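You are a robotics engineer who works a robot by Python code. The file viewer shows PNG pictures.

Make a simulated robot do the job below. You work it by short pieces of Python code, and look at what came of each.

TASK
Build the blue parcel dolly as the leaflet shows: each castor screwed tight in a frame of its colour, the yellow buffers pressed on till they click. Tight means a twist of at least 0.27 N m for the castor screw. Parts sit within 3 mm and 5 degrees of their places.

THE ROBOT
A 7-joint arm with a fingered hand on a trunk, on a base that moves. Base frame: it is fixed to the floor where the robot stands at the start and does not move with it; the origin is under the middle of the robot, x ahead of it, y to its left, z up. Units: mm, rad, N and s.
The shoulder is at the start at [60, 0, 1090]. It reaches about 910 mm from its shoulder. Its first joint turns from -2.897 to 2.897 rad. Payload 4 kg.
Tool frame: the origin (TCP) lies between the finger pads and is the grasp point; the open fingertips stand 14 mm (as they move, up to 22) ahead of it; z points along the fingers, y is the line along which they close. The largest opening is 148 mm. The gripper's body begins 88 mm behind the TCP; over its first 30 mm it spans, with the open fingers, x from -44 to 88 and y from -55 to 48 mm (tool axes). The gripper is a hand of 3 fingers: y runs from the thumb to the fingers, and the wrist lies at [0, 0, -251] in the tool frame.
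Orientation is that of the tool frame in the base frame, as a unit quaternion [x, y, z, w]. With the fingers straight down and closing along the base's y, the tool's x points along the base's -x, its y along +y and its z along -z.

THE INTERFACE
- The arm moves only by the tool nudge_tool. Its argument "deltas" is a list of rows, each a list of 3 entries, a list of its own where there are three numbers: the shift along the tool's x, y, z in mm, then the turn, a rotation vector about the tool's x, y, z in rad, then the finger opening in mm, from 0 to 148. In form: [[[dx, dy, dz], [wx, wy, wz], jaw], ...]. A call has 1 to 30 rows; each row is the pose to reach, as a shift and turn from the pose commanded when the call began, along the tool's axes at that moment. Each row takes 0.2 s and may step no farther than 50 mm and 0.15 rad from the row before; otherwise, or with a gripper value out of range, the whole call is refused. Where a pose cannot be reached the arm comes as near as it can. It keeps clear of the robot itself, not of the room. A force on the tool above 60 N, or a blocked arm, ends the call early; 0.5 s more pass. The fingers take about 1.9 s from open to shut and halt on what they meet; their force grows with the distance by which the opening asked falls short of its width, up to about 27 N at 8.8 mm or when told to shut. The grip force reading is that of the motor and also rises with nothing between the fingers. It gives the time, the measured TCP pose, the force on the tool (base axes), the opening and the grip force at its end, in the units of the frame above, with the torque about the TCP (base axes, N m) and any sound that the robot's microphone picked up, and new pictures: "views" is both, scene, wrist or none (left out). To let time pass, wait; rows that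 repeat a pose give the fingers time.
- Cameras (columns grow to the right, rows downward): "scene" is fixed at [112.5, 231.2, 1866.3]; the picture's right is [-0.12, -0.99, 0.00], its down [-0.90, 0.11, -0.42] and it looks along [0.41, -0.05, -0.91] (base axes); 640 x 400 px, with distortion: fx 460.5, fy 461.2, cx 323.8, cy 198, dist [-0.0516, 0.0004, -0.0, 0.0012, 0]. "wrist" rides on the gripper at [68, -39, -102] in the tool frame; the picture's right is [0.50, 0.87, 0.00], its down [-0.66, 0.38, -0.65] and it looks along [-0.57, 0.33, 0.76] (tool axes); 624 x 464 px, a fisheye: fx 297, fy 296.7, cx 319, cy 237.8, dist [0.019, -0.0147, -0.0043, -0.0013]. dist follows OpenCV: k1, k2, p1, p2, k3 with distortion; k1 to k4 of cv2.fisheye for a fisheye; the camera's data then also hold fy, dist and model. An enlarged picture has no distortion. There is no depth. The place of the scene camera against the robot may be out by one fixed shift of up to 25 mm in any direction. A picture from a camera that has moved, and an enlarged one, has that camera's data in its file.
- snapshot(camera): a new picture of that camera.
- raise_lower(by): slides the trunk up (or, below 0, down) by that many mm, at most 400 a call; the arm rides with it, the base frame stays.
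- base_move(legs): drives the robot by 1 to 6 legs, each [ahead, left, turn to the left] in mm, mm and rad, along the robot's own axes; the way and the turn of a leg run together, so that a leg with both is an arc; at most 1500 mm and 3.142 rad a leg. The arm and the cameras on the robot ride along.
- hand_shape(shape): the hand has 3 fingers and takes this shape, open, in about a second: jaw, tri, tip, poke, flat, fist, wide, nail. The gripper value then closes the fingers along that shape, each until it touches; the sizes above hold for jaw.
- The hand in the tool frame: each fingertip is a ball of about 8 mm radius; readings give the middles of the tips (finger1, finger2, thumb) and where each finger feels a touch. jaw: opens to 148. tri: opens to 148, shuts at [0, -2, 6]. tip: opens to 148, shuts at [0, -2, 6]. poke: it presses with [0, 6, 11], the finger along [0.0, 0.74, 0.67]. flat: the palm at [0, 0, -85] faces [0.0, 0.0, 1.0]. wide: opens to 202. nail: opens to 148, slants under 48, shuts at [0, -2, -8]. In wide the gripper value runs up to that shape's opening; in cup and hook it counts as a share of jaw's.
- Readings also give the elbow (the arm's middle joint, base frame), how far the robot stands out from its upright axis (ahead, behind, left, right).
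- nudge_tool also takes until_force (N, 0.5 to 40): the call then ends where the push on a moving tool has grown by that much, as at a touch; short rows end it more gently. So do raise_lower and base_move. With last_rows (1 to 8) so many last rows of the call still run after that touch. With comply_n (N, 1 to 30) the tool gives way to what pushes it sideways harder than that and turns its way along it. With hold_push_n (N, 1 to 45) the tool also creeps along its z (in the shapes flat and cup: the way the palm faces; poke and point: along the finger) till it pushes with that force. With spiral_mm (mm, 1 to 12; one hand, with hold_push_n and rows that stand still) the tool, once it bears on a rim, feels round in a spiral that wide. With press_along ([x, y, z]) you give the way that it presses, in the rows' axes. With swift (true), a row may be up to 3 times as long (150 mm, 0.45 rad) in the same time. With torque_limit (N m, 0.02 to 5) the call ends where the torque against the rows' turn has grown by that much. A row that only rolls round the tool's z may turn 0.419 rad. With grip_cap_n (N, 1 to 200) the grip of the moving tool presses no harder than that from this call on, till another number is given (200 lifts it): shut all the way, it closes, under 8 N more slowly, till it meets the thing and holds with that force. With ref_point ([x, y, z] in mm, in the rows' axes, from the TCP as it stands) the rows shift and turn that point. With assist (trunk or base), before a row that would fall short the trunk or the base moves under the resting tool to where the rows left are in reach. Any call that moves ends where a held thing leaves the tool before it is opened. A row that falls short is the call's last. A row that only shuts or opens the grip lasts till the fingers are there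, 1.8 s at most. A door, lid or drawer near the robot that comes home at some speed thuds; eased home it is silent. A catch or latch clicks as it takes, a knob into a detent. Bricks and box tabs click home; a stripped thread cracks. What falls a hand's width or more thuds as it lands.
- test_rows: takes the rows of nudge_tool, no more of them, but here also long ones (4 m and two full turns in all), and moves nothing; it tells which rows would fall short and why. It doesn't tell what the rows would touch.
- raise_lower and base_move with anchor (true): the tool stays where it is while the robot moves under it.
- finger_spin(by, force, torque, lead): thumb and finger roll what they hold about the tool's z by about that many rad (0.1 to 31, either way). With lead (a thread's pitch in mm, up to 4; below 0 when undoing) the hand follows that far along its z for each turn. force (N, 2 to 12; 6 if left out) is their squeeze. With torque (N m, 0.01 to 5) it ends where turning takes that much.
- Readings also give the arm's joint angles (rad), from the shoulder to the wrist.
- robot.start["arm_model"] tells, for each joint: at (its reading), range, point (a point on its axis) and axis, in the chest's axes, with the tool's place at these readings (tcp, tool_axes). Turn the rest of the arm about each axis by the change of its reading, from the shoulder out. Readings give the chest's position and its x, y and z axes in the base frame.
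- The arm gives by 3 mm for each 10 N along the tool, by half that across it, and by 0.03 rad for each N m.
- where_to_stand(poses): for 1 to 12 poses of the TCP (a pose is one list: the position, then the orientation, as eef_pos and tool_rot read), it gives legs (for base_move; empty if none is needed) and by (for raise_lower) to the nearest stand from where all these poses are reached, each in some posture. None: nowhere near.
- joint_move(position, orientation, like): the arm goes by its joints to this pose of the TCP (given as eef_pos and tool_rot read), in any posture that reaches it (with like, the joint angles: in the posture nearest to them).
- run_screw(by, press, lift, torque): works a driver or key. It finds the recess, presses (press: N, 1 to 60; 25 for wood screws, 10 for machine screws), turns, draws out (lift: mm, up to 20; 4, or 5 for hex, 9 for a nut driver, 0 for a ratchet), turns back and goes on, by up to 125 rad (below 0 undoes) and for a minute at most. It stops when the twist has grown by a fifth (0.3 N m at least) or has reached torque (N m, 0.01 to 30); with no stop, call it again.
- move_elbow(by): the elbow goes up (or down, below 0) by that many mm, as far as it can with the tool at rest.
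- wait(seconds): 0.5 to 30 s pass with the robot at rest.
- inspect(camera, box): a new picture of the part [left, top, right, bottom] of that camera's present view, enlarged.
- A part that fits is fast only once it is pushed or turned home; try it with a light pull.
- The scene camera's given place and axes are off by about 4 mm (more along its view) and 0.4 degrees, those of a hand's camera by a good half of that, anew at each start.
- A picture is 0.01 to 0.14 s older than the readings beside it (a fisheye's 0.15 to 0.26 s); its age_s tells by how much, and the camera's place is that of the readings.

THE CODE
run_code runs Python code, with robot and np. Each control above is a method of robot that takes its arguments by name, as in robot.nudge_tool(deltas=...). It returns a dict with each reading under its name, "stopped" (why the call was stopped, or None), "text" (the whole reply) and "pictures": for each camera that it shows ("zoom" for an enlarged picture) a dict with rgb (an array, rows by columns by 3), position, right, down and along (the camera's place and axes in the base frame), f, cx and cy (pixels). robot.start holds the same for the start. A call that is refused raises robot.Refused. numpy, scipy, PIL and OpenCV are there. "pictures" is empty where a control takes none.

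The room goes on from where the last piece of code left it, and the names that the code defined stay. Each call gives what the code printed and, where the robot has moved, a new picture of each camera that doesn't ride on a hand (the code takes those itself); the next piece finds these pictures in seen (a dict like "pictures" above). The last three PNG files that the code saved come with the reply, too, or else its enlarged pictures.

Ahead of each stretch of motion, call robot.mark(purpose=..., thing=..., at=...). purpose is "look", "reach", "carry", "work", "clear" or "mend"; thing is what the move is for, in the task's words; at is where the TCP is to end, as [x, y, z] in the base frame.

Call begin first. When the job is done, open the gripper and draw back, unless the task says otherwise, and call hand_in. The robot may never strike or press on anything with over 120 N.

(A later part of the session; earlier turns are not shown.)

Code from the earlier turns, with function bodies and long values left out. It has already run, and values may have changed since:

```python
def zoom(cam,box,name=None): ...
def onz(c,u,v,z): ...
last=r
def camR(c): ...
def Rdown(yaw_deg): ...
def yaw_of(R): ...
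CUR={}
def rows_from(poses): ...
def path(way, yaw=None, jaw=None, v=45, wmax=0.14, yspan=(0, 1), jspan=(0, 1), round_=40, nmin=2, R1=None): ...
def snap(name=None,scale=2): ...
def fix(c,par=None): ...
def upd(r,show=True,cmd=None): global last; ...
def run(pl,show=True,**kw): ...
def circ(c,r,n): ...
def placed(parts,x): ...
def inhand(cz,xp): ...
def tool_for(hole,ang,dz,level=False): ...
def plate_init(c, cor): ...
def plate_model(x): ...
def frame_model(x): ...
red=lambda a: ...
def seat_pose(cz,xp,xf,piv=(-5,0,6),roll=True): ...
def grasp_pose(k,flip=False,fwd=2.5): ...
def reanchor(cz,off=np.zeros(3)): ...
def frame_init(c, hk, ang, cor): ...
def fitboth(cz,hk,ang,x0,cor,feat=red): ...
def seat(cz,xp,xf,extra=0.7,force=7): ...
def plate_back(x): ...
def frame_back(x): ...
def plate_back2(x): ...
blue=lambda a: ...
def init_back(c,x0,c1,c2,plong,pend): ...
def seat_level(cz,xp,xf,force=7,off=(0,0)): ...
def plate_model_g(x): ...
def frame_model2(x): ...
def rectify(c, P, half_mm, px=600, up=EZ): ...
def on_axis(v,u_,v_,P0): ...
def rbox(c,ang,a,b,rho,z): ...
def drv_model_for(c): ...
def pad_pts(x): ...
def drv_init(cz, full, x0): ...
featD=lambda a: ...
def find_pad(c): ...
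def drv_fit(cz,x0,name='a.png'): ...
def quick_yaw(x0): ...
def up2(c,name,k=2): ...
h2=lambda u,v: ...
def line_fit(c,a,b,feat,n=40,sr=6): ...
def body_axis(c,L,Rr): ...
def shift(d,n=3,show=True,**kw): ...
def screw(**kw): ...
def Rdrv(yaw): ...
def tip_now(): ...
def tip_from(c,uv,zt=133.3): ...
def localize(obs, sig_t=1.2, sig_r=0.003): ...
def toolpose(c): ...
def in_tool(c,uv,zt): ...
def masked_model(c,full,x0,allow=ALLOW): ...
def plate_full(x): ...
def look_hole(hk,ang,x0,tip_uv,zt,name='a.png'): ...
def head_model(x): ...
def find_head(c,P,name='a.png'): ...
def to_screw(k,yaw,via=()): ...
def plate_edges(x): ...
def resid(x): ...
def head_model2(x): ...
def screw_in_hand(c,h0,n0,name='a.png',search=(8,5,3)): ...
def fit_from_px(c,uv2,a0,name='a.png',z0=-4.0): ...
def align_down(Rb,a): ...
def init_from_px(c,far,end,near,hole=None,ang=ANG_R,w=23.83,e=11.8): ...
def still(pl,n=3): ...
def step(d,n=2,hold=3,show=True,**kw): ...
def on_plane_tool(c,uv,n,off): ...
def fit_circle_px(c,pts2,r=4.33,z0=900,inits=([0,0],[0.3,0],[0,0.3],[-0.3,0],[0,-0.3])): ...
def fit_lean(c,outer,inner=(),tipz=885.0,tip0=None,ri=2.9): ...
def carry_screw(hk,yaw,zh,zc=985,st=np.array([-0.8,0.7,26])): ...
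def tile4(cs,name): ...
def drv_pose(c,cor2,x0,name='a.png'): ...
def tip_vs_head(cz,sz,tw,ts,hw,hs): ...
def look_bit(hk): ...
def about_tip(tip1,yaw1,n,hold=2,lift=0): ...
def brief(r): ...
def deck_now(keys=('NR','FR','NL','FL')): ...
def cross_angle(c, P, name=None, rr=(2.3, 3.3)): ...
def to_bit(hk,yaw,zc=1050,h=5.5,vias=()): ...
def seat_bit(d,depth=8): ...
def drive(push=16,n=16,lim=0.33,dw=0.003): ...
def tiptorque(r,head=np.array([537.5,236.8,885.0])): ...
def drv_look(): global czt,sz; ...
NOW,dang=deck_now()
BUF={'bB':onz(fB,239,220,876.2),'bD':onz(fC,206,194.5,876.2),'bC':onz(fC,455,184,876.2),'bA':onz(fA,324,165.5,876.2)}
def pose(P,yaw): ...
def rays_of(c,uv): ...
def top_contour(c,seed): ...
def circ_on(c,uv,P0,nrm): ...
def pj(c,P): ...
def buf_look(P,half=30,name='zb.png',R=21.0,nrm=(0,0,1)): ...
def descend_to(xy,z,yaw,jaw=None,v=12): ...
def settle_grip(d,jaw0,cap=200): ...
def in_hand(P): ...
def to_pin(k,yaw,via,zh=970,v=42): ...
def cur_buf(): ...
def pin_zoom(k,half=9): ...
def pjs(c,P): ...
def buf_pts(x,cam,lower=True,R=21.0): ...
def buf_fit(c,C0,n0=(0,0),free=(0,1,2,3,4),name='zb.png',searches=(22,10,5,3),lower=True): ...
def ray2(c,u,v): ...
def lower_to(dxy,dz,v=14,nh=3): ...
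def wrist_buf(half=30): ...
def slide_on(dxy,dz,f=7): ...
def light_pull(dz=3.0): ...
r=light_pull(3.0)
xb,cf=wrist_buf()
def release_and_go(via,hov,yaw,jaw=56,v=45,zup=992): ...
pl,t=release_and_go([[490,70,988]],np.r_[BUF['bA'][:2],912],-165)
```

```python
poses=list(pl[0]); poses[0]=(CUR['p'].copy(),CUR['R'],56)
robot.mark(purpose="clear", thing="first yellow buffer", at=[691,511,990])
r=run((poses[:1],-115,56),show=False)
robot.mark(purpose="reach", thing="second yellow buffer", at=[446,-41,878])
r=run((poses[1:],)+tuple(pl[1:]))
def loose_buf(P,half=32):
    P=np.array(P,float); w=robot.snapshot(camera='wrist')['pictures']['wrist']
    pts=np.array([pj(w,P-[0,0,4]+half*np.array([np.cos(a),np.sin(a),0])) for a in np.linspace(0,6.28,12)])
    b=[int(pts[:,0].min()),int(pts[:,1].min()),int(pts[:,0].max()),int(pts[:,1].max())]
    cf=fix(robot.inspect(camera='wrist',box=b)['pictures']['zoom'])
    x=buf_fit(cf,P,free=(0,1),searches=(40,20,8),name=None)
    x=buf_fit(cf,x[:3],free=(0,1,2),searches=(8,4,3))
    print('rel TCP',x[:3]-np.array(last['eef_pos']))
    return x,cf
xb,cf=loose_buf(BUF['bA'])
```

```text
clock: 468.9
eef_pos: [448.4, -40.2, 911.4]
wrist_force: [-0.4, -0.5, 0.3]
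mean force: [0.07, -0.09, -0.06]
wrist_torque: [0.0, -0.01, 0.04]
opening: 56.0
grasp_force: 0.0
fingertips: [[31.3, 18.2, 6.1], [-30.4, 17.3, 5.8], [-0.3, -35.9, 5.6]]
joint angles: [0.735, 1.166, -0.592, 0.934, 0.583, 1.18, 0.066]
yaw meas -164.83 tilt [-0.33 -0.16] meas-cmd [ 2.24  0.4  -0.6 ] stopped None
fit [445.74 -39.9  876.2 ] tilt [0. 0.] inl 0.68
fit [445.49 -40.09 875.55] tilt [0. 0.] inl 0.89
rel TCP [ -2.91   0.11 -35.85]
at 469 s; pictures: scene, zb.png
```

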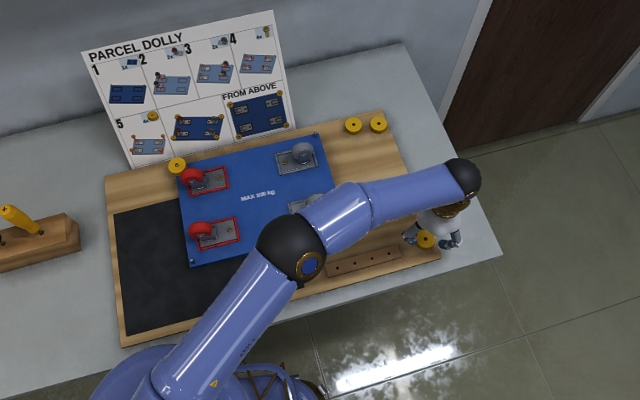

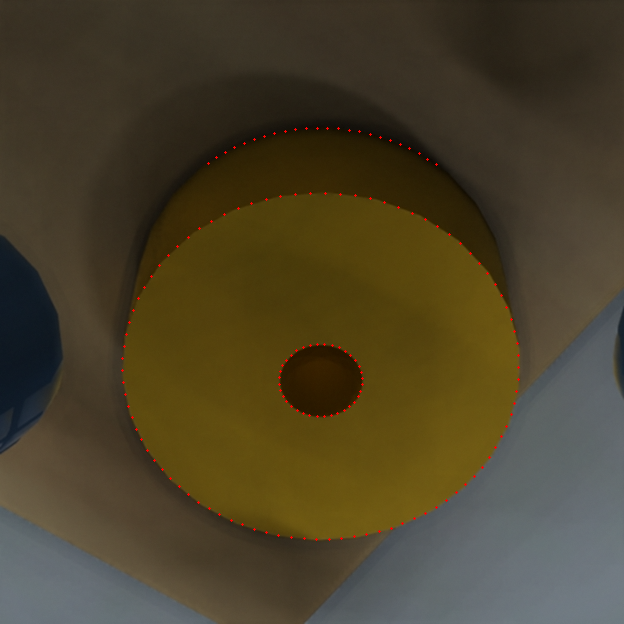

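```python
def pick(xb):
    rel=xb[:3]-np.array(last['eef_pos'])
    r=lower_to(rel[:2],rel[2]+0.5,v=12,nh=3)
    x,cf=loose_buf(xb[:3],half=30)
    rel=x[:3]-np.array(last['eef_pos'])
    ok=(-2.2<rel[2]<1.6) and np.hypot(rel[0],rel[1])<3.5 and not r.get('touch')
    print('ok',ok)
    if ok:
        p=CUR['p'].copy(); R=CUR['R']
        r=run(([(p,R,0)]*3,CUR['yawcmd'],0))
    return ok,x
ok,xb=pick(xb)
```

```text
clock: 470.6
eef_pos: [445.3, -40.2, 877.8]
wrist_force: [0.5, -0.5, 0.8]
mean force: [0.16, -0.13, 0.7]
wrist_torque: [-0.01, -0.05, -0.04]
opening: 56.1
grasp_force: 0.1
fingertips: [[31.3, 18.2, 6.1], [-30.4, 17.3, 5.8], [-0.3, -35.9, 5.6]]
touch: [[32.0, 15.9, 14.8], -, -]
joint angles: [0.744, 1.213, -0.572, 0.948, 0.593, 1.119, 0.054]
yaw meas -164.83 tilt [-0.21 -0.14] meas-cmd [2.05 0.3  1.15] stopped None
fit [445.58 -40.57 875.55] tilt [0. 0.] inl 0.84
fit [445.66 -40.47 875.74] tilt [0. 0.] inl 0.89
rel TCP [ 0.36 -0.27 -2.06]
ok False
at 471 s; pictures: scene, zb.png
```

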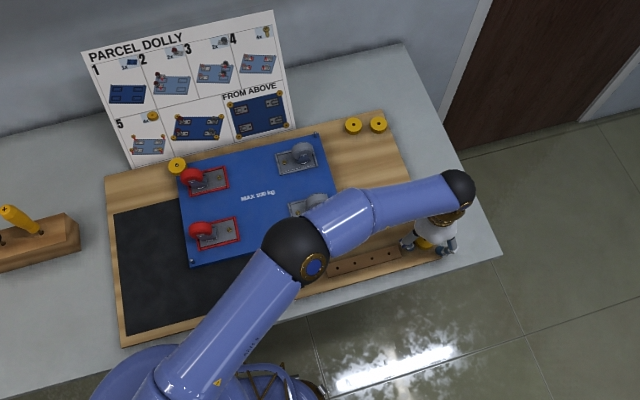

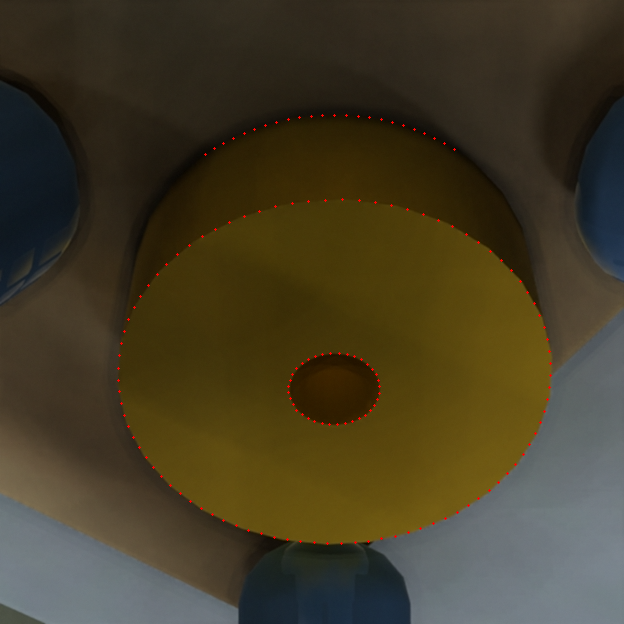

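```python
p=CUR['p']+[0.3,-0.2,2.4]; R=CUR['R']
r=run(([(p,R,56),(p,R,56),(p,R,0),(p,R,0)],CUR['yawcmd'],0))
BH=np.array([0,2,2.5])
xb,cf=wrist_buf(); print('in hand',in_hand(xb[:3]))
```

```text
clock: 472.6
eef_pos: [444.9, -41.9, 879.0]
wrist_force: [0.5, -0.3, 0.1]
mean force: [-0.21, 0.0, 0.1]
wrist_torque: [0.02, -0.02, -0.01]
opening: 37.9
grasp_force: 19.0
fingertips: [[22.5, 12.7, 5.6], [-20.6, 13.0, 5.0], [0.1, -23.8, 5.2]]
touch: [[20.0, 10.2, 5.7], [-17.1, 12.7, 5.1], [-1.0, -18.3, 5.5]]
joint angles: [0.744, 1.213, -0.572, 0.942, 0.592, 1.124, 0.058]
yaw meas -164.83 tilt [-0.33 -0.16] meas-cmd [ 1.35 -1.2  -0.05] stopped None
fit [446.48 -42.56 877.1 ] tilt [ 0.33 -0.45] inl 0.84
in hand [1.36 1.05 1.9 ]
at 473 s; pictures: scene, zb.png
```

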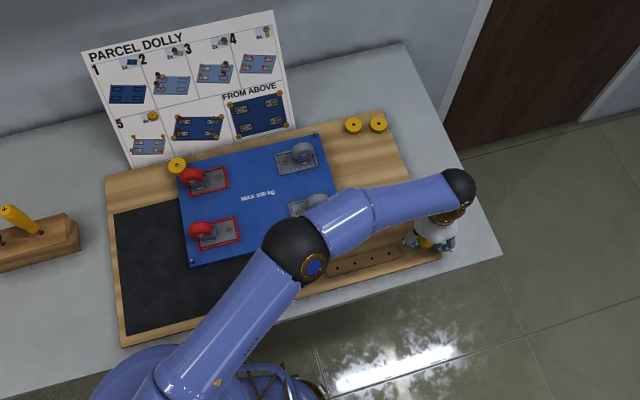

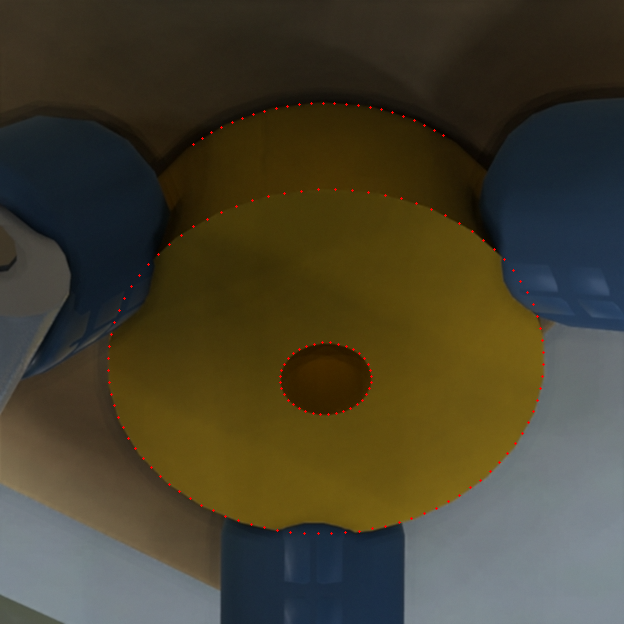

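```python
BH=in_hand(xb[:3])
pl=to_pin('NR',-165,[[470,50,975]],zh=970,v=36)
robot.mark(purpose="carry", thing="second yellow buffer, to the near right pin", at=[500,140,897])
r=run(pl)
xb,cf=wrist_buf(); print('in hand',in_hand(xb[:3]), r['fingertips'])
cp=pin_zoom('NR')
sz=zoom('scene',[318,195,378,245],'zs.png')
```

```text
12 every row is in reach
fingertips at the last pose, as now bent (base frame): [[526.0, 134.0, 965.0], [484.0, 123.0, 965.0], [494.0, 164.0, 965.0]]
clock: 475.1
eef_pos: [501.7, 140.3, 968.0]
wrist_force: [0.6, 0.0, -0.6]
mean force: [-0.18, 0.03, -0.56]
wrist_torque: [0.01, -0.03, 0.02]
opening: 37.9
grasp_force: 19.2
fingertips: [[22.5, 12.7, 5.6], [-21.9, 13.4, 5.3], [0.1, -23.8, 5.2]]
touch: [[18.9, 10.7, 5.1], [-18.2, 10.5, 4.3], [-1.0, -19.0, 5.2]]
joint angles: [0.265, 0.798, -0.67, 1.536, 0.557, 1.005, 0.213]
yaw meas -164.83 tilt [0.11 0.02] meas-cmd [ 2.25 -0.09 -2.  ] stopped None
fit [502.01 139.9  966.55] tilt [0.05 0.01] inl 0.75
in hand [0.19 0.47 1.45] [[22.5, 12.7, 5.6], [-21.9, 13.4, 5.3], [0.1, -23.8, 5.2]]
at 475 s; pictures: scene, zb.png, zp.png, zs.png
```

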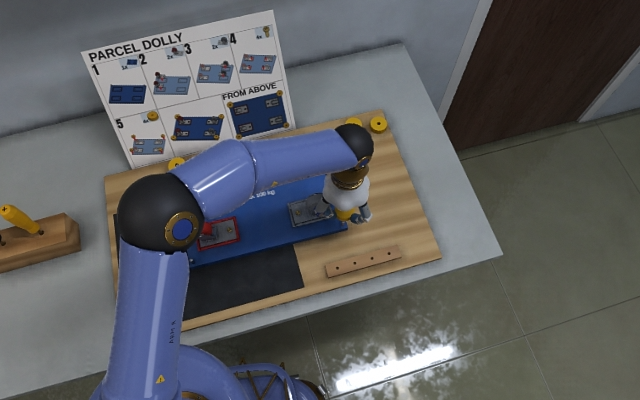

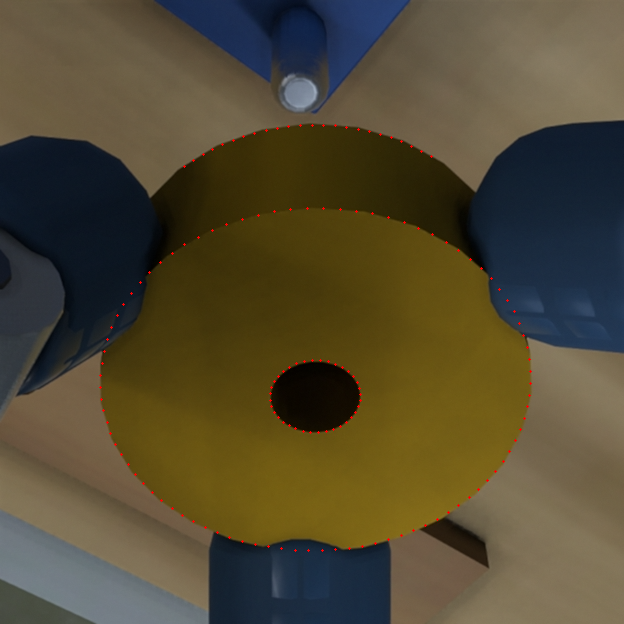

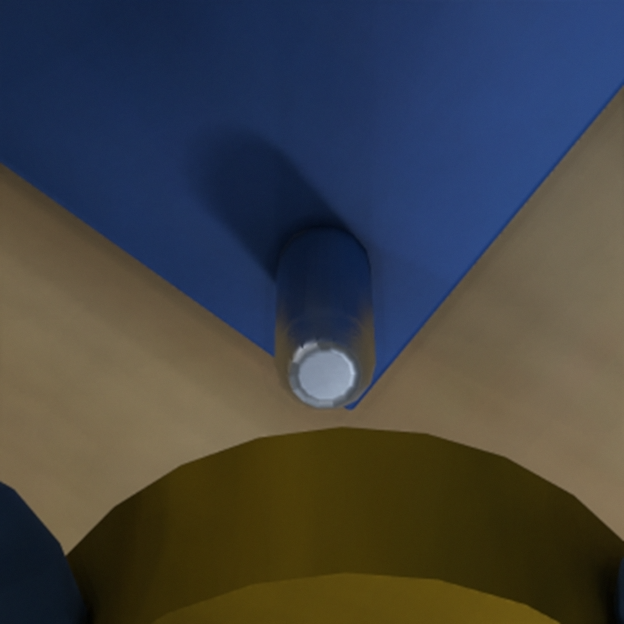

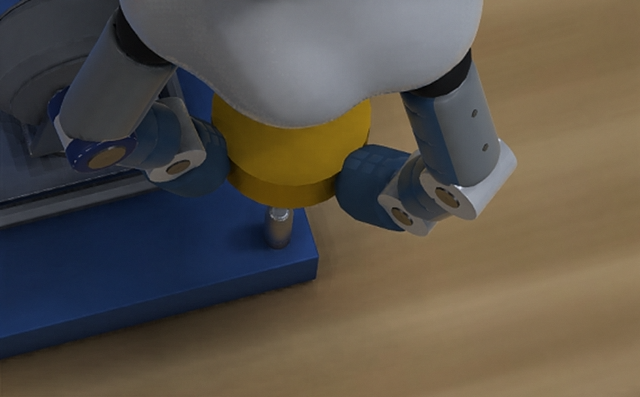

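```python
fp=fix(cp); fs=fix(sz)
Pw=onz(fp,326,374,NOW['NR'][2]); print('pin wrist',Pw,'buf-pin',xb[:3]-Pw)
Ps=onz(fs,280,213,NOW['NR'][2]); print('pin scene',Ps,NOW['NR'])
uv=np.array([[212,116],[217,145],[232,168],[260,182],[290,186],[320,182],[340,172],[366,140],[371,112]],float)
Cs,rs,q=circ_on(fs,uv,xb[:3],[0,0,1]); print(Cs,rs,'scene buf-pin',Cs-Ps)
```

```text
pin wrist [501.5  140.93 899.62] buf-pin [ 0.51 -1.03 66.93]
pin scene [500.11 139.63 899.62] [501.03 139.73 899.62]
[501.81 139.42 966.55] 21.413225225917913 scene buf-pin [ 1.71 -0.21 66.93]
at 475 s; pictures: none, as the robot has not moved
```

```python
BH=in_hand(xb[:3])
r=lower_to([-0.9,0.8],-47)
xb,cf=wrist_buf(); print('in hand',in_hand(xb[:3]),'buf-pin(arm)',xb[:3]-Pw)
sz=zoom('scene',[318,195,378,245],'zs.png')
c=snap('w.png')
```

```text
clock: 476.8
eef_pos: [500.0, 140.4, 923.3]
wrist_force: [-0.5, -0.5, -0.3]
mean force: [0.1, -0.13, -0.08]
wrist_torque: [0.02, -0.01, -0.03]
opening: 37.9
grasp_force: 18.6
fingertips: [[22.5, 12.7, 5.6], [-21.9, 13.4, 5.3], [0.1, -23.8, 5.2]]
touch: [[19.1, 9.8, 5.5], [-17.1, 11.2, 5.0], [-1.1, -19.1, 5.8]]
joint angles: [0.293, 0.866, -0.623, 1.559, 0.599, 0.916, 0.183]
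yaw meas -164.83 tilt [0.11 0.02] meas-cmd [ 1.45 -0.79  0.3 ] stopped None
fit [501.1  139.17 921.18] tilt [ 0.1  -0.04] inl 0.76
in hand [0.73 1.48 2.12] buf-pin(arm) [-0.4  -1.76 21.56]
at 477 s; pictures: scene, zb.png, zs.png, w.png
```

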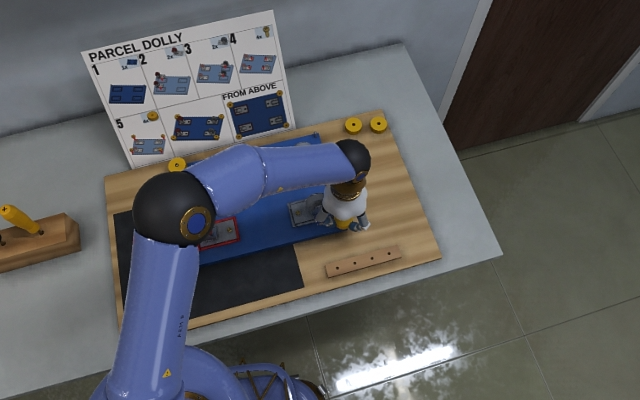

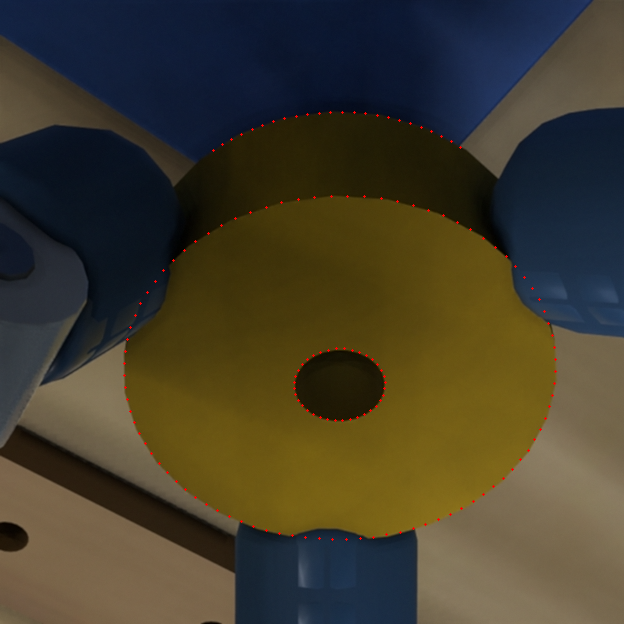

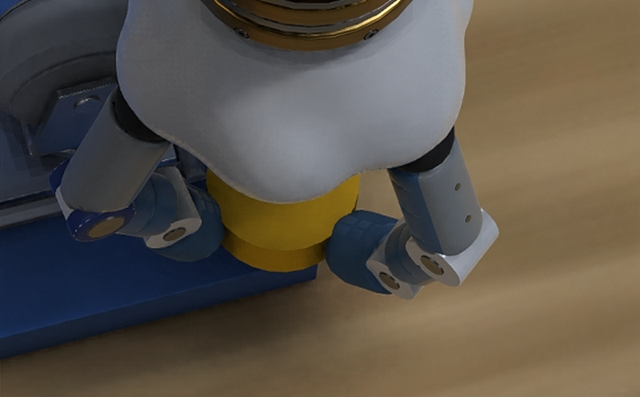

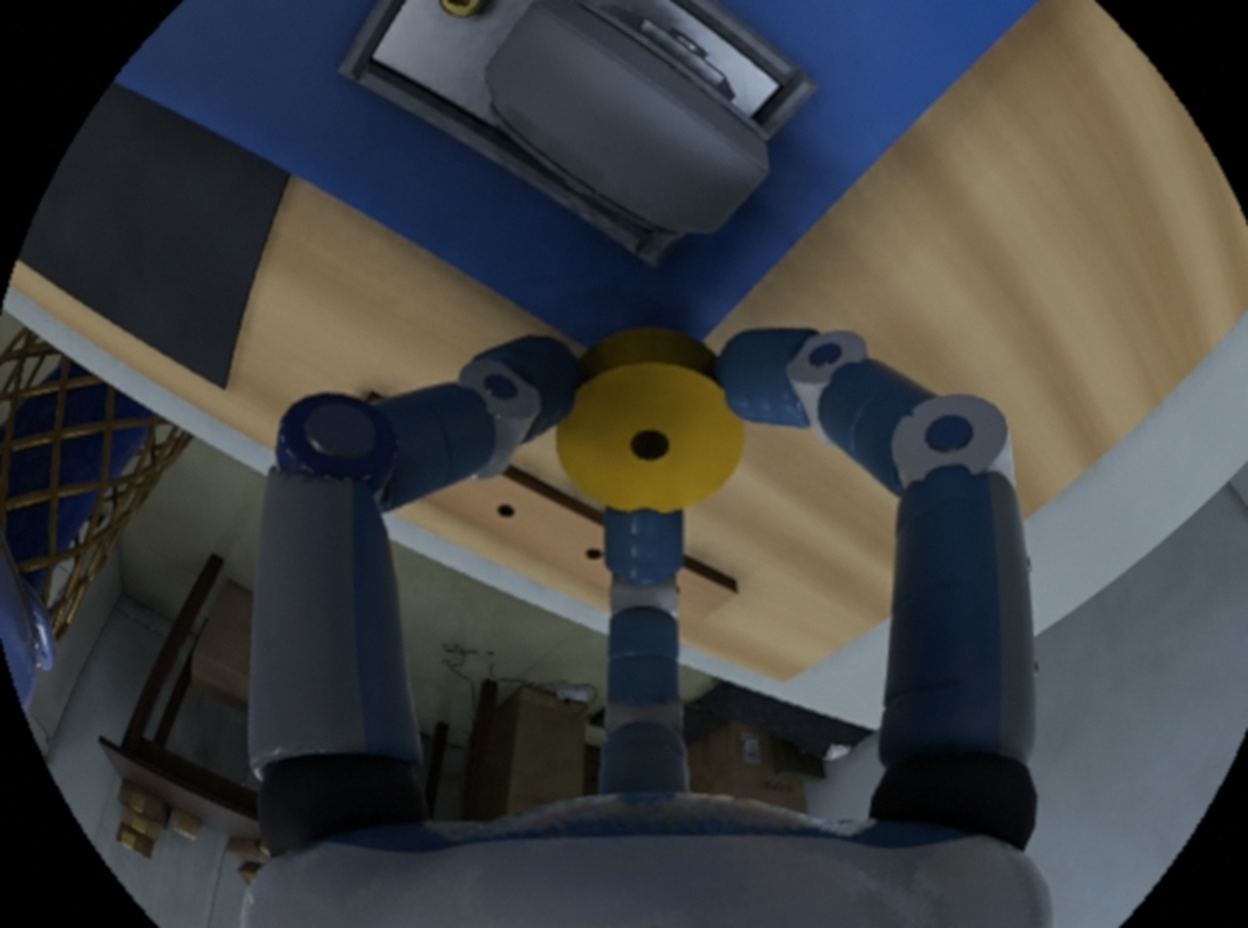

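```python
def corner(c,L1,L2,z=879.6):
    a,b=[onz(c,*q,z)[:2] for q in L1]; d,e=[onz(c,*q,z)[:2] for q in L2]
    t=np.linalg.solve(np.c_[b-a,d-e],d-a)[0]; return a+t*(b-a)
K0=corner(fp,[(0,162),(274,357)],[(623,82),(376,381)]); K1=corner(cf,[(0,35),(196,161)],[(593,0),(462,147)])
pin=Pw[:2]+K1-K0; print(K0,K1,'wrist buf-pin',xb[:2]-pin)
fs=fix(sz)
uv=np.array([[206,183],[210,205],[223,227],[250,245],[283,251],[315,245],[332,236],[357,205],[360,180]],float)
Cs,rs,q=circ_on(fs,uv,xb[:3],[0,0,1]); print(Cs,rs,'scene buf-pin',Cs-Ps)
```

```text
[494.08 130.06] [494.21 127.97] wrist buf-pin [-0.54  0.33]
[501.44 139.63 921.18] 21.303705363122063 scene buf-pin [ 1.33  0.   21.56]
at 477 s; pictures: none, as the robot has not moved
```

```python
robot.mark(purpose="work", thing="second yellow buffer, onto the near right pin", at=[500,140,897])
r=slide_on([-0.3,-0.2],-30)
CUR['R']=Rdown(CUR['yawcmd'])
xb,cf=wrist_buf(); print('in hand',in_hand(xb[:3]))
```

```text
clock: 479.2
eef_pos: [499.3, 141.5, 898.2]
wrist_force: [0.4, -0.2, 1.1]
wrist_torque: [-0.02, -0.04, -0.01]
opening: 38.4
grasp_force: 26.4
fingertips: [[22.5, 12.7, 5.6], [-21.9, 13.4, 5.3], [0.1, -23.8, 5.2]]
touch: [[18.2, 10.9, 4.7], [-16.9, 10.5, 5.0], [-1.2, -19.0, 5.0]]
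joint angles: [0.311, 0.908, -0.593, 1.564, 0.62, 0.866, 0.169]
heard: snap
stopped in row 8: the force on the tool changed by as much as was asked; the commanded pose now lies on the row's line, as far along as the tool got
yaw meas -164.83 tilt [0.11 0.02] meas-cmd [1.05 0.51 5.2 ] stopped stopped in row 8: the force on the tool changed by as much as was asked; the commanded pose now lies on the row's line, as far along as the tool got
fit [500.53 140.3  896.44] tilt [ 0.1  -0.16] inl 0.76
in hand [0.87 1.48 1.76]
at 479 s; pictures: scene, zb.png
```

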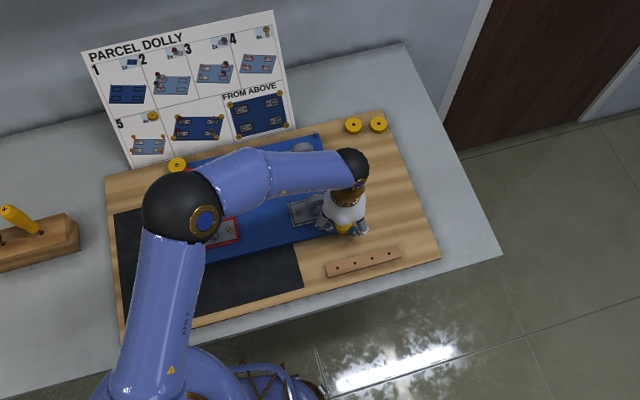

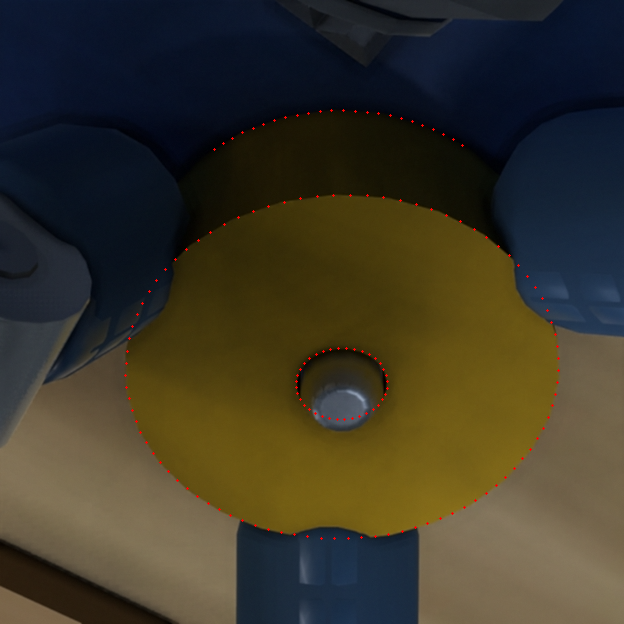

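```python
r=light_pull(2.6)
xb,cf=wrist_buf()
```

```text
clock: 480.1
eef_pos: [498.8, 141.7, 898.7]
wrist_force: [1.4, 0.7, -5.0]
mean force: [1.77, 0.48, -4.59]
wrist_torque: [-0.06, -0.03, -0.02]
opening: 38.1
grasp_force: 27.2
fingertips: [[23.4, 14.2, 5.4], [-21.9, 13.4, 5.3], [0.1, -23.8, 5.2]]
touch: [[19.3, 11.7, 5.8], [-16.8, 10.6, 4.9], [-1.0, -18.4, 4.8]]
joint angles: [0.309, 0.904, -0.593, 1.569, 0.62, 0.866, 0.168]
yaw meas -164.83 tilt [0.11 0.02] meas-cmd [-0.5  0.2 -2.1] stopped None
fit [500.16 140.54 896.49] tilt [ 0.04 -0.18] inl 0.79
at 480 s; pictures: scene, zb.png
```

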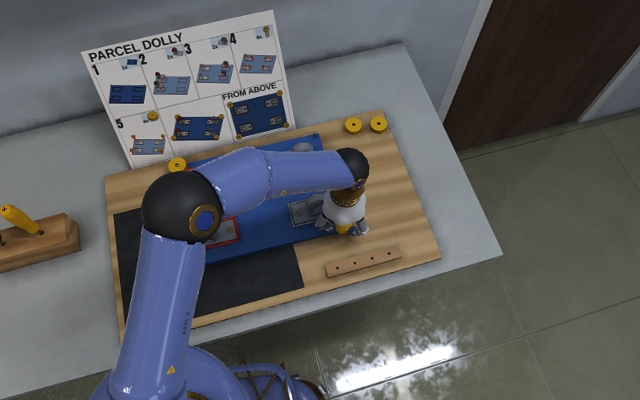

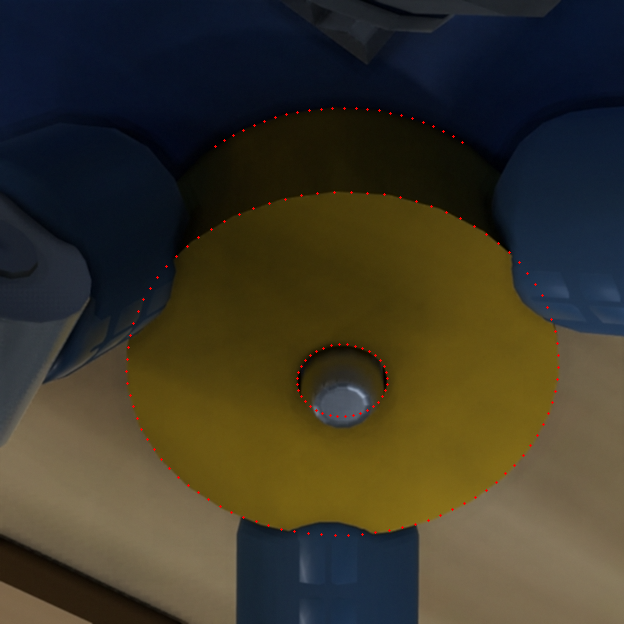

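```python
robot.mark(purpose="clear", thing="second yellow buffer", at=[499,141,980])
p=CUR['p'].copy(); R=CUR['R']
r=run(([(p,R,56)],-165,56),show=False)
r=run(path([[p[0],p[1],980]],yaw=-165,jaw=56,v=35))
robot.mark(purpose="reach", thing="third yellow buffer", at=[762,11,879])
r=robot.base_move(legs=[[52.0,-326.0,0.0]])
print(r['stopped']); print(r['text'])
```

```text
clock: 483.3
eef_pos: [498.6, 140.7, 980.0]
wrist_force: [0.0, -0.7, -0.2]
wrist_torque: [0.02, -0.01, 0.03]
opening: 57.8
grasp_force: 0.1
fingertips: [[30.8, 18.1, 5.5], [-31.3, 17.3, 4.9], [0.0, -36.4, 5.0]]
joint angles: [0.272, 0.77, -0.66, 1.541, 0.529, 1.016, 0.225]
yaw meas -164.83 tilt [0.11 0.02] meas-cmd [-0.7 -0.8  0. ] stopped None
None
clock: 485.8
eef_pos: [550.8, -186.7, 979.7]
tool_rot: [0.991, 0.132, 0.001, -0.001]
wrist_force: [0.1, 0.1, 0.2]
wrist_torque: [0.0, 0.01, -0.03]
opening: 57.8
grasp_force: 0.1
shape: jaw
fingertips: [[30.8, 18.1, 5.5], [-31.3, 17.3, 4.9], [0.0, -36.4, 5.0]]
joint angles: [0.272, 0.771, -0.66, 1.538, 0.529, 1.019, 0.227]
elbow: [396.4, 64.0, 1376.6]
trunk travel left (down, up): [-588.0, 2.0]
robot x, y, heading: [99.5, 152.2, -0.002]
stands out: [535.0, 325.0, 327.0, 396.0]
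chest position: [98.4, 152.3, 1152.2]
chest axes: [[1.0, 0.0002, -0.0001], [-0.0002, 1.0, 0.0002], [0.0001, -0.0002, 1.0]]
at 486 s; pictures: scene
```

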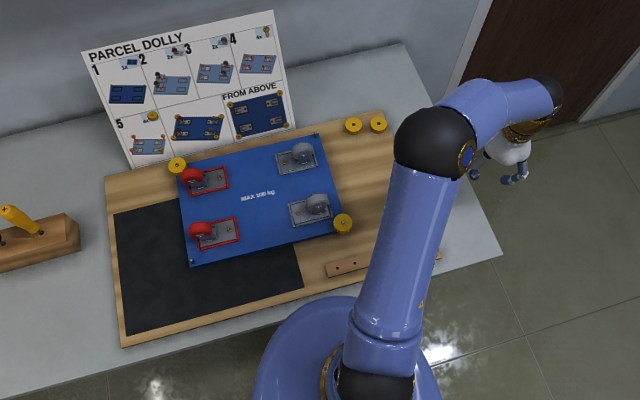

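```python
upd(r,False)
CUR['p']=np.array(r['eef_pos'])+[0.7,0.8,0]; CUR['R']=Rdown(-165); CUR['yawcmd']=-165; CUR['yaw']=-165; CUR['jaw']=56
zFR=zoom('scene',[300,122,332,148],'zFR.png'); zNL=zoom('scene',[176,248,208,274],'zNL.png')
pl=still(path([[745,-5,960],np.r_[BUF['bC'][:2],914]],yaw=-135,jaw=56,v=42,round_=35),3)
t=robot.test_rows(deltas=rows_from(pl[0])); print(t['text'])
if 'every row' in t['text']:
    r=run(pl)
    xb,cf=loose_buf(BUF['bC'])
```

```text
every row is in reach
fingertips at the last pose, as now bent (base frame): [[797.0, 21.0, 909.0], [753.0, -23.0, 909.0], [737.0, 37.0, 910.0]]
clock: 488.5
eef_pos: [763.1, 13.2, 915.9]
wrist_force: [-0.9, -0.3, 0.3]
mean force: [0.05, -0.13, -0.24]
wrist_torque: [0.02, 0.03, 0.01]
opening: 57.8
grasp_force: 0.1
fingertips: [[30.8, 18.1, 5.5], [-31.3, 17.3, 4.9], [0.0, -36.4, 5.0]]
joint angles: [0.024, 1.124, -0.463, 0.956, 0.459, 1.148, 0.349]
yaw meas -134.97 tilt [0.06 0.15] meas-cmd [0.66 2.24 1.9 ] stopped None
fit [761.57  11.5  876.2 ] tilt [0. 0.] inl 0.47
fit [761.4   10.75 874.35] tilt [0. 0.] inl 0.9
rel TCP [ -1.7   -2.45 -41.55]
at 489 s; pictures: scene, zFR.png, zNL.png, zb.png
```

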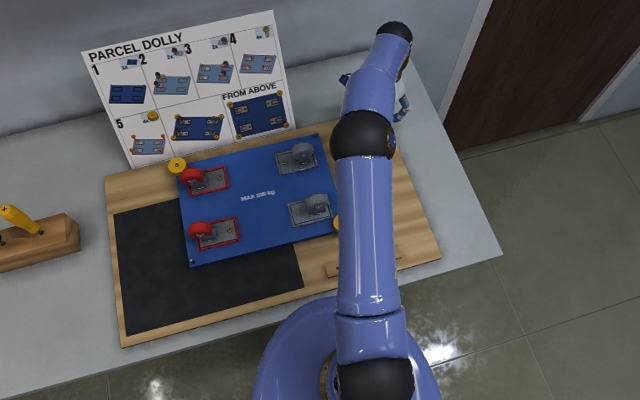

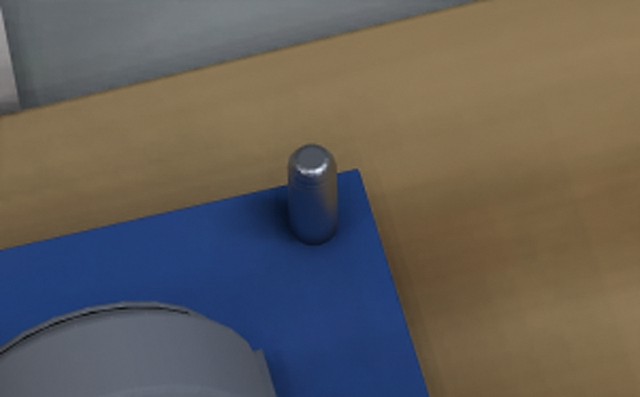

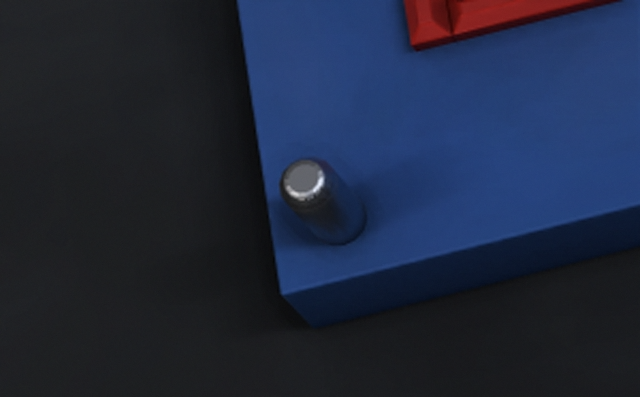

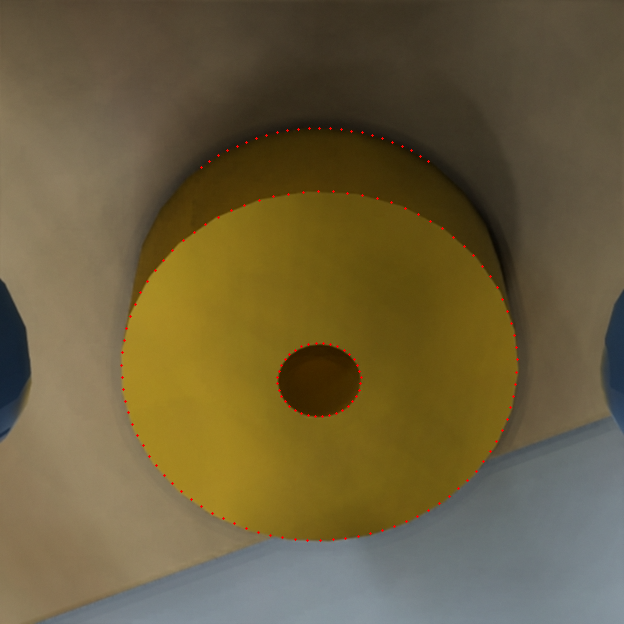

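```python
NOW['FR'][:2]=onz(fix(zFR),311.5,158,NOW['FR'][2])[:2]; NOW['NL'][:2]=onz(fix(zNL),302,177,NOW['NL'][2])[:2]
print(NOW['FR'],NOW['NL'])
def pick(xb):
    rel=xb[:3]-np.array(last['eef_pos'])
    r=lower_to(rel[:2],rel[2]+2.2,v=12,nh=3)
    x,cf=loose_buf(xb[:3],half=30)
    rel=x[:3]-np.array(last['eef_pos'])
    ok=(-3.9<rel[2]<0) and np.hypot(rel[0],rel[1])<3.5 and not r.get('touch')
    print('ok',ok)
    if ok:
        p=CUR['p'].copy(); R=CUR['R']
        r=run(([(p,R,0)]*3,CUR['yawcmd'],0))
    return ok,x
ok,xb=pick(xb)
if ok:
    BH=np.array([0,1.5,2.5]); xb,cf=wrist_buf(); print('in hand',in_hand(xb[:3]))
```

```text
[741.07 173.62 898.78] [452.96 476.8  900.04]
clock: 490.6
eef_pos: [760.7, 9.8, 877.3]
wrist_force: [-0.4, 0.0, 5.2]
mean force: [0.64, 0.18, 2.99]
wrist_torque: [0.04, -0.12, 0.02]
opening: 54.6
grasp_force: 0.0
fingertips: [[30.2, 18.5, 5.5], [-31.3, 17.3, 4.9], [0.6, -35.3, 6.0]]
touch: [[29.3, 17.5, 16.2], -, [-3.0, -37.8, 15.4]]
joint angles: [0.037, 1.18, -0.443, 0.963, 0.469, 1.079, 0.337]
yaw meas -135.08 tilt [0.32 0.13] meas-cmd [-0.05  1.29  2.65] stopped None
fit [761.01   8.93 874.35] tilt [0. 0.] inl 0.32
fit [761.3    9.73 875.87] tilt [0. 0.] inl 0.85
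rel TCP [ 0.6  -0.07 -1.43]
ok False
at 491 s; pictures: scene, zb.png
```

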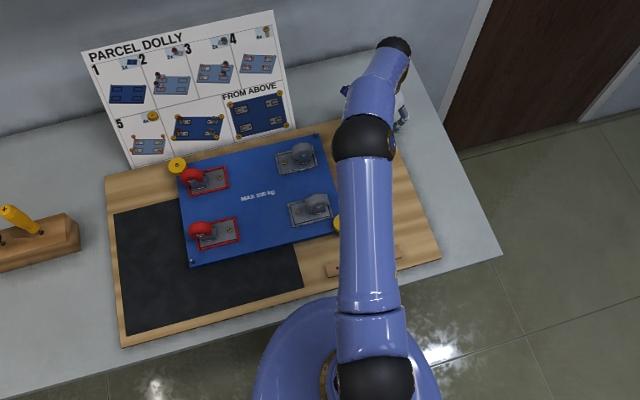

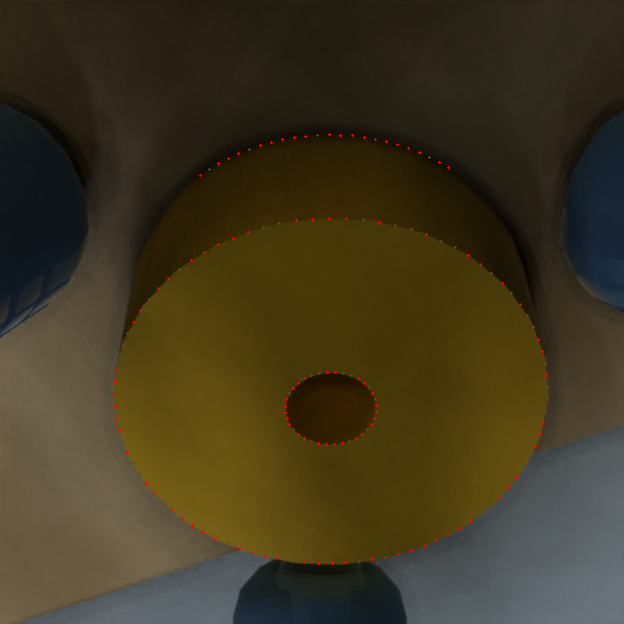

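```python
p=CUR['p']+[0.3,0.6,4.2]; R=CUR['R']
r=run(([(p,R,55),(p,R,55),(p,R,0),(p,R,0),(p,R,0)],CUR['yawcmd'],0))
BH=np.array([0,1.5,2.5])
xb,cf=wrist_buf(); print('in hand',in_hand(xb[:3]))
```

```text
clock: 492.8
eef_pos: [759.8, 10.2, 879.8]
wrist_force: [0.4, 0.0, 0.1]
mean force: [0.02, 0.22, 0.06]
wrist_torque: [-0.02, 0.04, 0.0]
opening: 39.6
grasp_force: 18.9
fingertips: [[24.7, 15.3, 5.1], [-19.3, 11.5, 4.9], [-0.2, -25.3, 4.6]]
touch: [[20.9, 11.3, 5.3], [-14.0, 10.3, 4.2], [1.1, -19.8, 5.7]]
joint angles: [0.037, 1.178, -0.445, 0.958, 0.468, 1.089, 0.34]
yaw meas -135.08 tilt [0.11 0.04] meas-cmd [-1.25  1.09  0.95] stopped None
fit [763.34  10.68 877.8 ] tilt [ 1.35 -6.35] inl 0.79
in hand [2.84 2.16 2.01]
at 493 s; pictures: scene, zb.png
```

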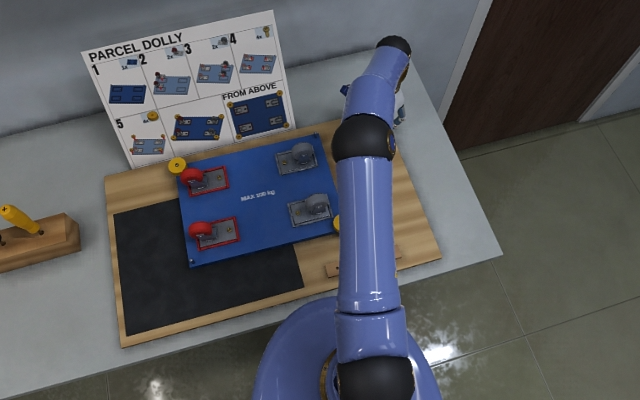

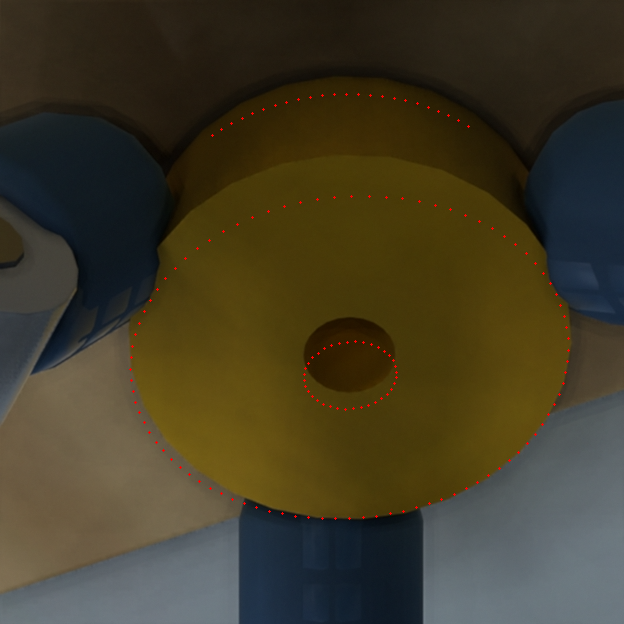

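```python
def wrist_buf(half=30):
    P=cur_buf(); w=robot.snapshot(camera='wrist')['pictures']['wrist']
    pts=np.array([pj(w,P-[0,0,4]+half*np.array([np.cos(a),np.sin(a),0])) for a in np.linspace(0,6.28,12)])
    b=[int(pts[:,0].min()),int(pts[:,1].min()),int(pts[:,0].max()),int(pts[:,1].max())]
    cf=fix(robot.inspect(camera='wrist',box=b)['pictures']['zoom'])
    x=buf_fit(cf,P,free=(0,1),searches=(45,25,12),name=None)
    return buf_fit(cf,x[:3],searches=(16,8,5,3)),cf
BH=np.array([4,0,2.5])
xb,cf=wrist_buf(); print('in hand',in_hand(xb[:3]))
```

```text
fit [763.76  12.7  877.31] tilt [0. 0.] inl 0.57
fit [763.75  12.66 877.05] tilt [0.3  1.27] inl 0.81
in hand [4.52 1.05 2.75]
at 493 s; pictures: zb.png
```

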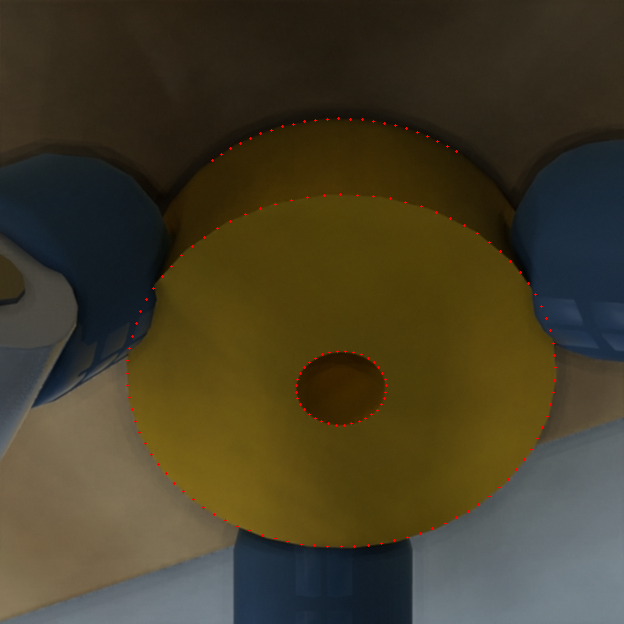

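```python
BH=in_hand(xb[:3])
pl=to_pin('FR',-177,[[752,85,974]],zh=972,v=34)
robot.mark(purpose="carry", thing="third yellow buffer, to the far right pin", at=[737,174,898])
r=run(pl)
xb,cf=wrist_buf(); print('in hand',in_hand(xb[:3]), r['fingertips'])
cp=pin_zoom('FR')
```

```text
12 every row is in reach
fingertips at the last pose, as now bent (base frame): [[761.0, 161.0, 968.0], [717.0, 163.0, 968.0], [734.0, 200.0, 968.0]]
clock: 495.3
eef_pos: [733.4, 176.2, 973.0]
wrist_force: [-0.1, -0.5, 0.8]
mean force: [-0.28, -0.14, -0.22]
wrist_torque: [0.02, 0.01, -0.04]
opening: 39.1
grasp_force: 18.9
fingertips: [[24.7, 15.3, 5.1], [-19.3, 11.5, 4.9], [-0.2, -25.3, 4.6]]
touch: [[20.7, 10.7, 5.3], [-13.7, 10.0, 4.8], [0.2, -20.0, 5.7]]
joint angles: [-0.386, 0.937, -0.639, 1.227, 0.56, 1.15, 1.236]
yaw meas -176.79 tilt [-0.12  0.34] meas-cmd [-3.1   1.77  1.  ] stopped None
fit [739.02 176.36 970.23] tilt [0. 0.] inl 0.45
fit [739.44 176.59 970.77] tilt [1.74 0.31] inl 0.75
in hand [ 6.05 -0.04  2.22] [[24.7, 15.3, 5.1], [-19.3, 11.5, 4.9], [-0.2, -25.3, 4.6]]
at 495 s; pictures: scene, zb.png, zp.png
```

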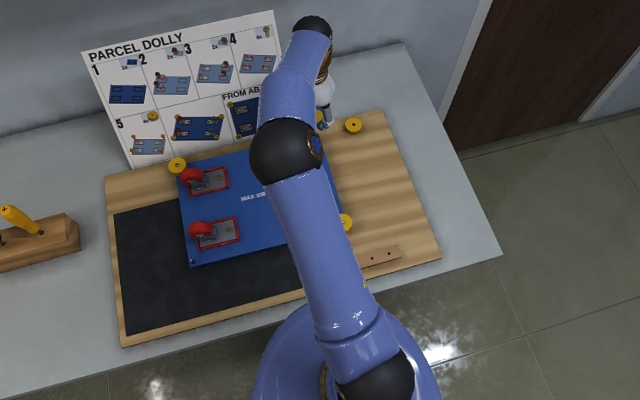

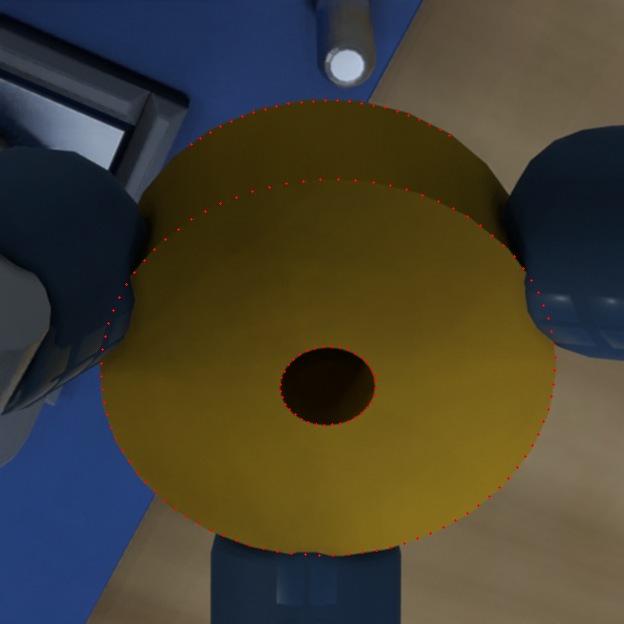

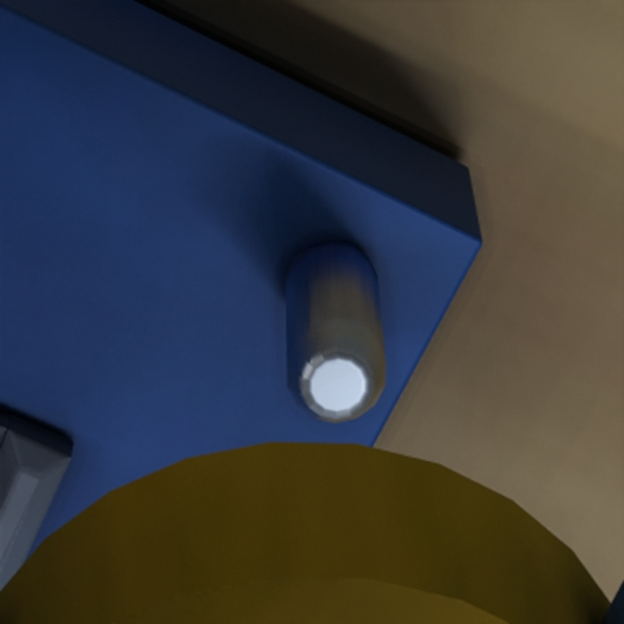

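```python
fp=fix(cp)
Pw=onz(fp,338,384,899.3); print('pin wrist',Pw,'buf-pin',xb[:3]-Pw)
nb=np.array([xb[3],xb[4],1]); bot=xb[:3]-16*nb
off=bot[:2]-Pw[:2]; print('bottom off',off)
BH=in_hand(xb[:3])
r=lower_to(-off,-(bot[2]-899.3-4))
xb,cf=wrist_buf(); print('in hand',in_hand(xb[:3]),'buf-pin(arm)',xb[:3]-Pw)
cw=zoom('wrist',[270,120,390,240],'zw.png')
```

```text
pin wrist [741.36 173.67 899.3 ] buf-pin [-1.93  2.93 71.47]
bottom off [-2.41  2.84]
clock: 497.0
eef_pos: [739.1, 174.5, 921.1]
wrist_force: [-0.4, 0.6, -0.6]
mean force: [0.57, -0.07, -0.58]
wrist_torque: [-0.03, 0.01, 0.0]
opening: 39.1
grasp_force: 19.0
fingertips: [[24.7, 15.3, 5.1], [-19.3, 11.5, 4.9], [-0.2, -25.3, 4.6]]
touch: [[21.0, 11.6, 5.1], [-14.1, 10.4, 4.8], [1.1, -20.0, 4.4]]
joint angles: [-0.358, 1.023, -0.599, 1.225, 0.59, 1.065, 1.218]
yaw meas -176.79 tilt [-0.12  0.34] meas-cmd [0.18 2.91 0.57] stopped None
fit [743.38 173.43 918.87] tilt [0. 0.] inl 0.44
fit [743.72 173.61 919.31] tilt [1.37 0.26] inl 0.77
in hand [4.57 1.15 1.78] buf-pin(arm) [ 2.36 -0.05 20.01]
at 497 s; pictures: scene, zb.png, zw.png
```

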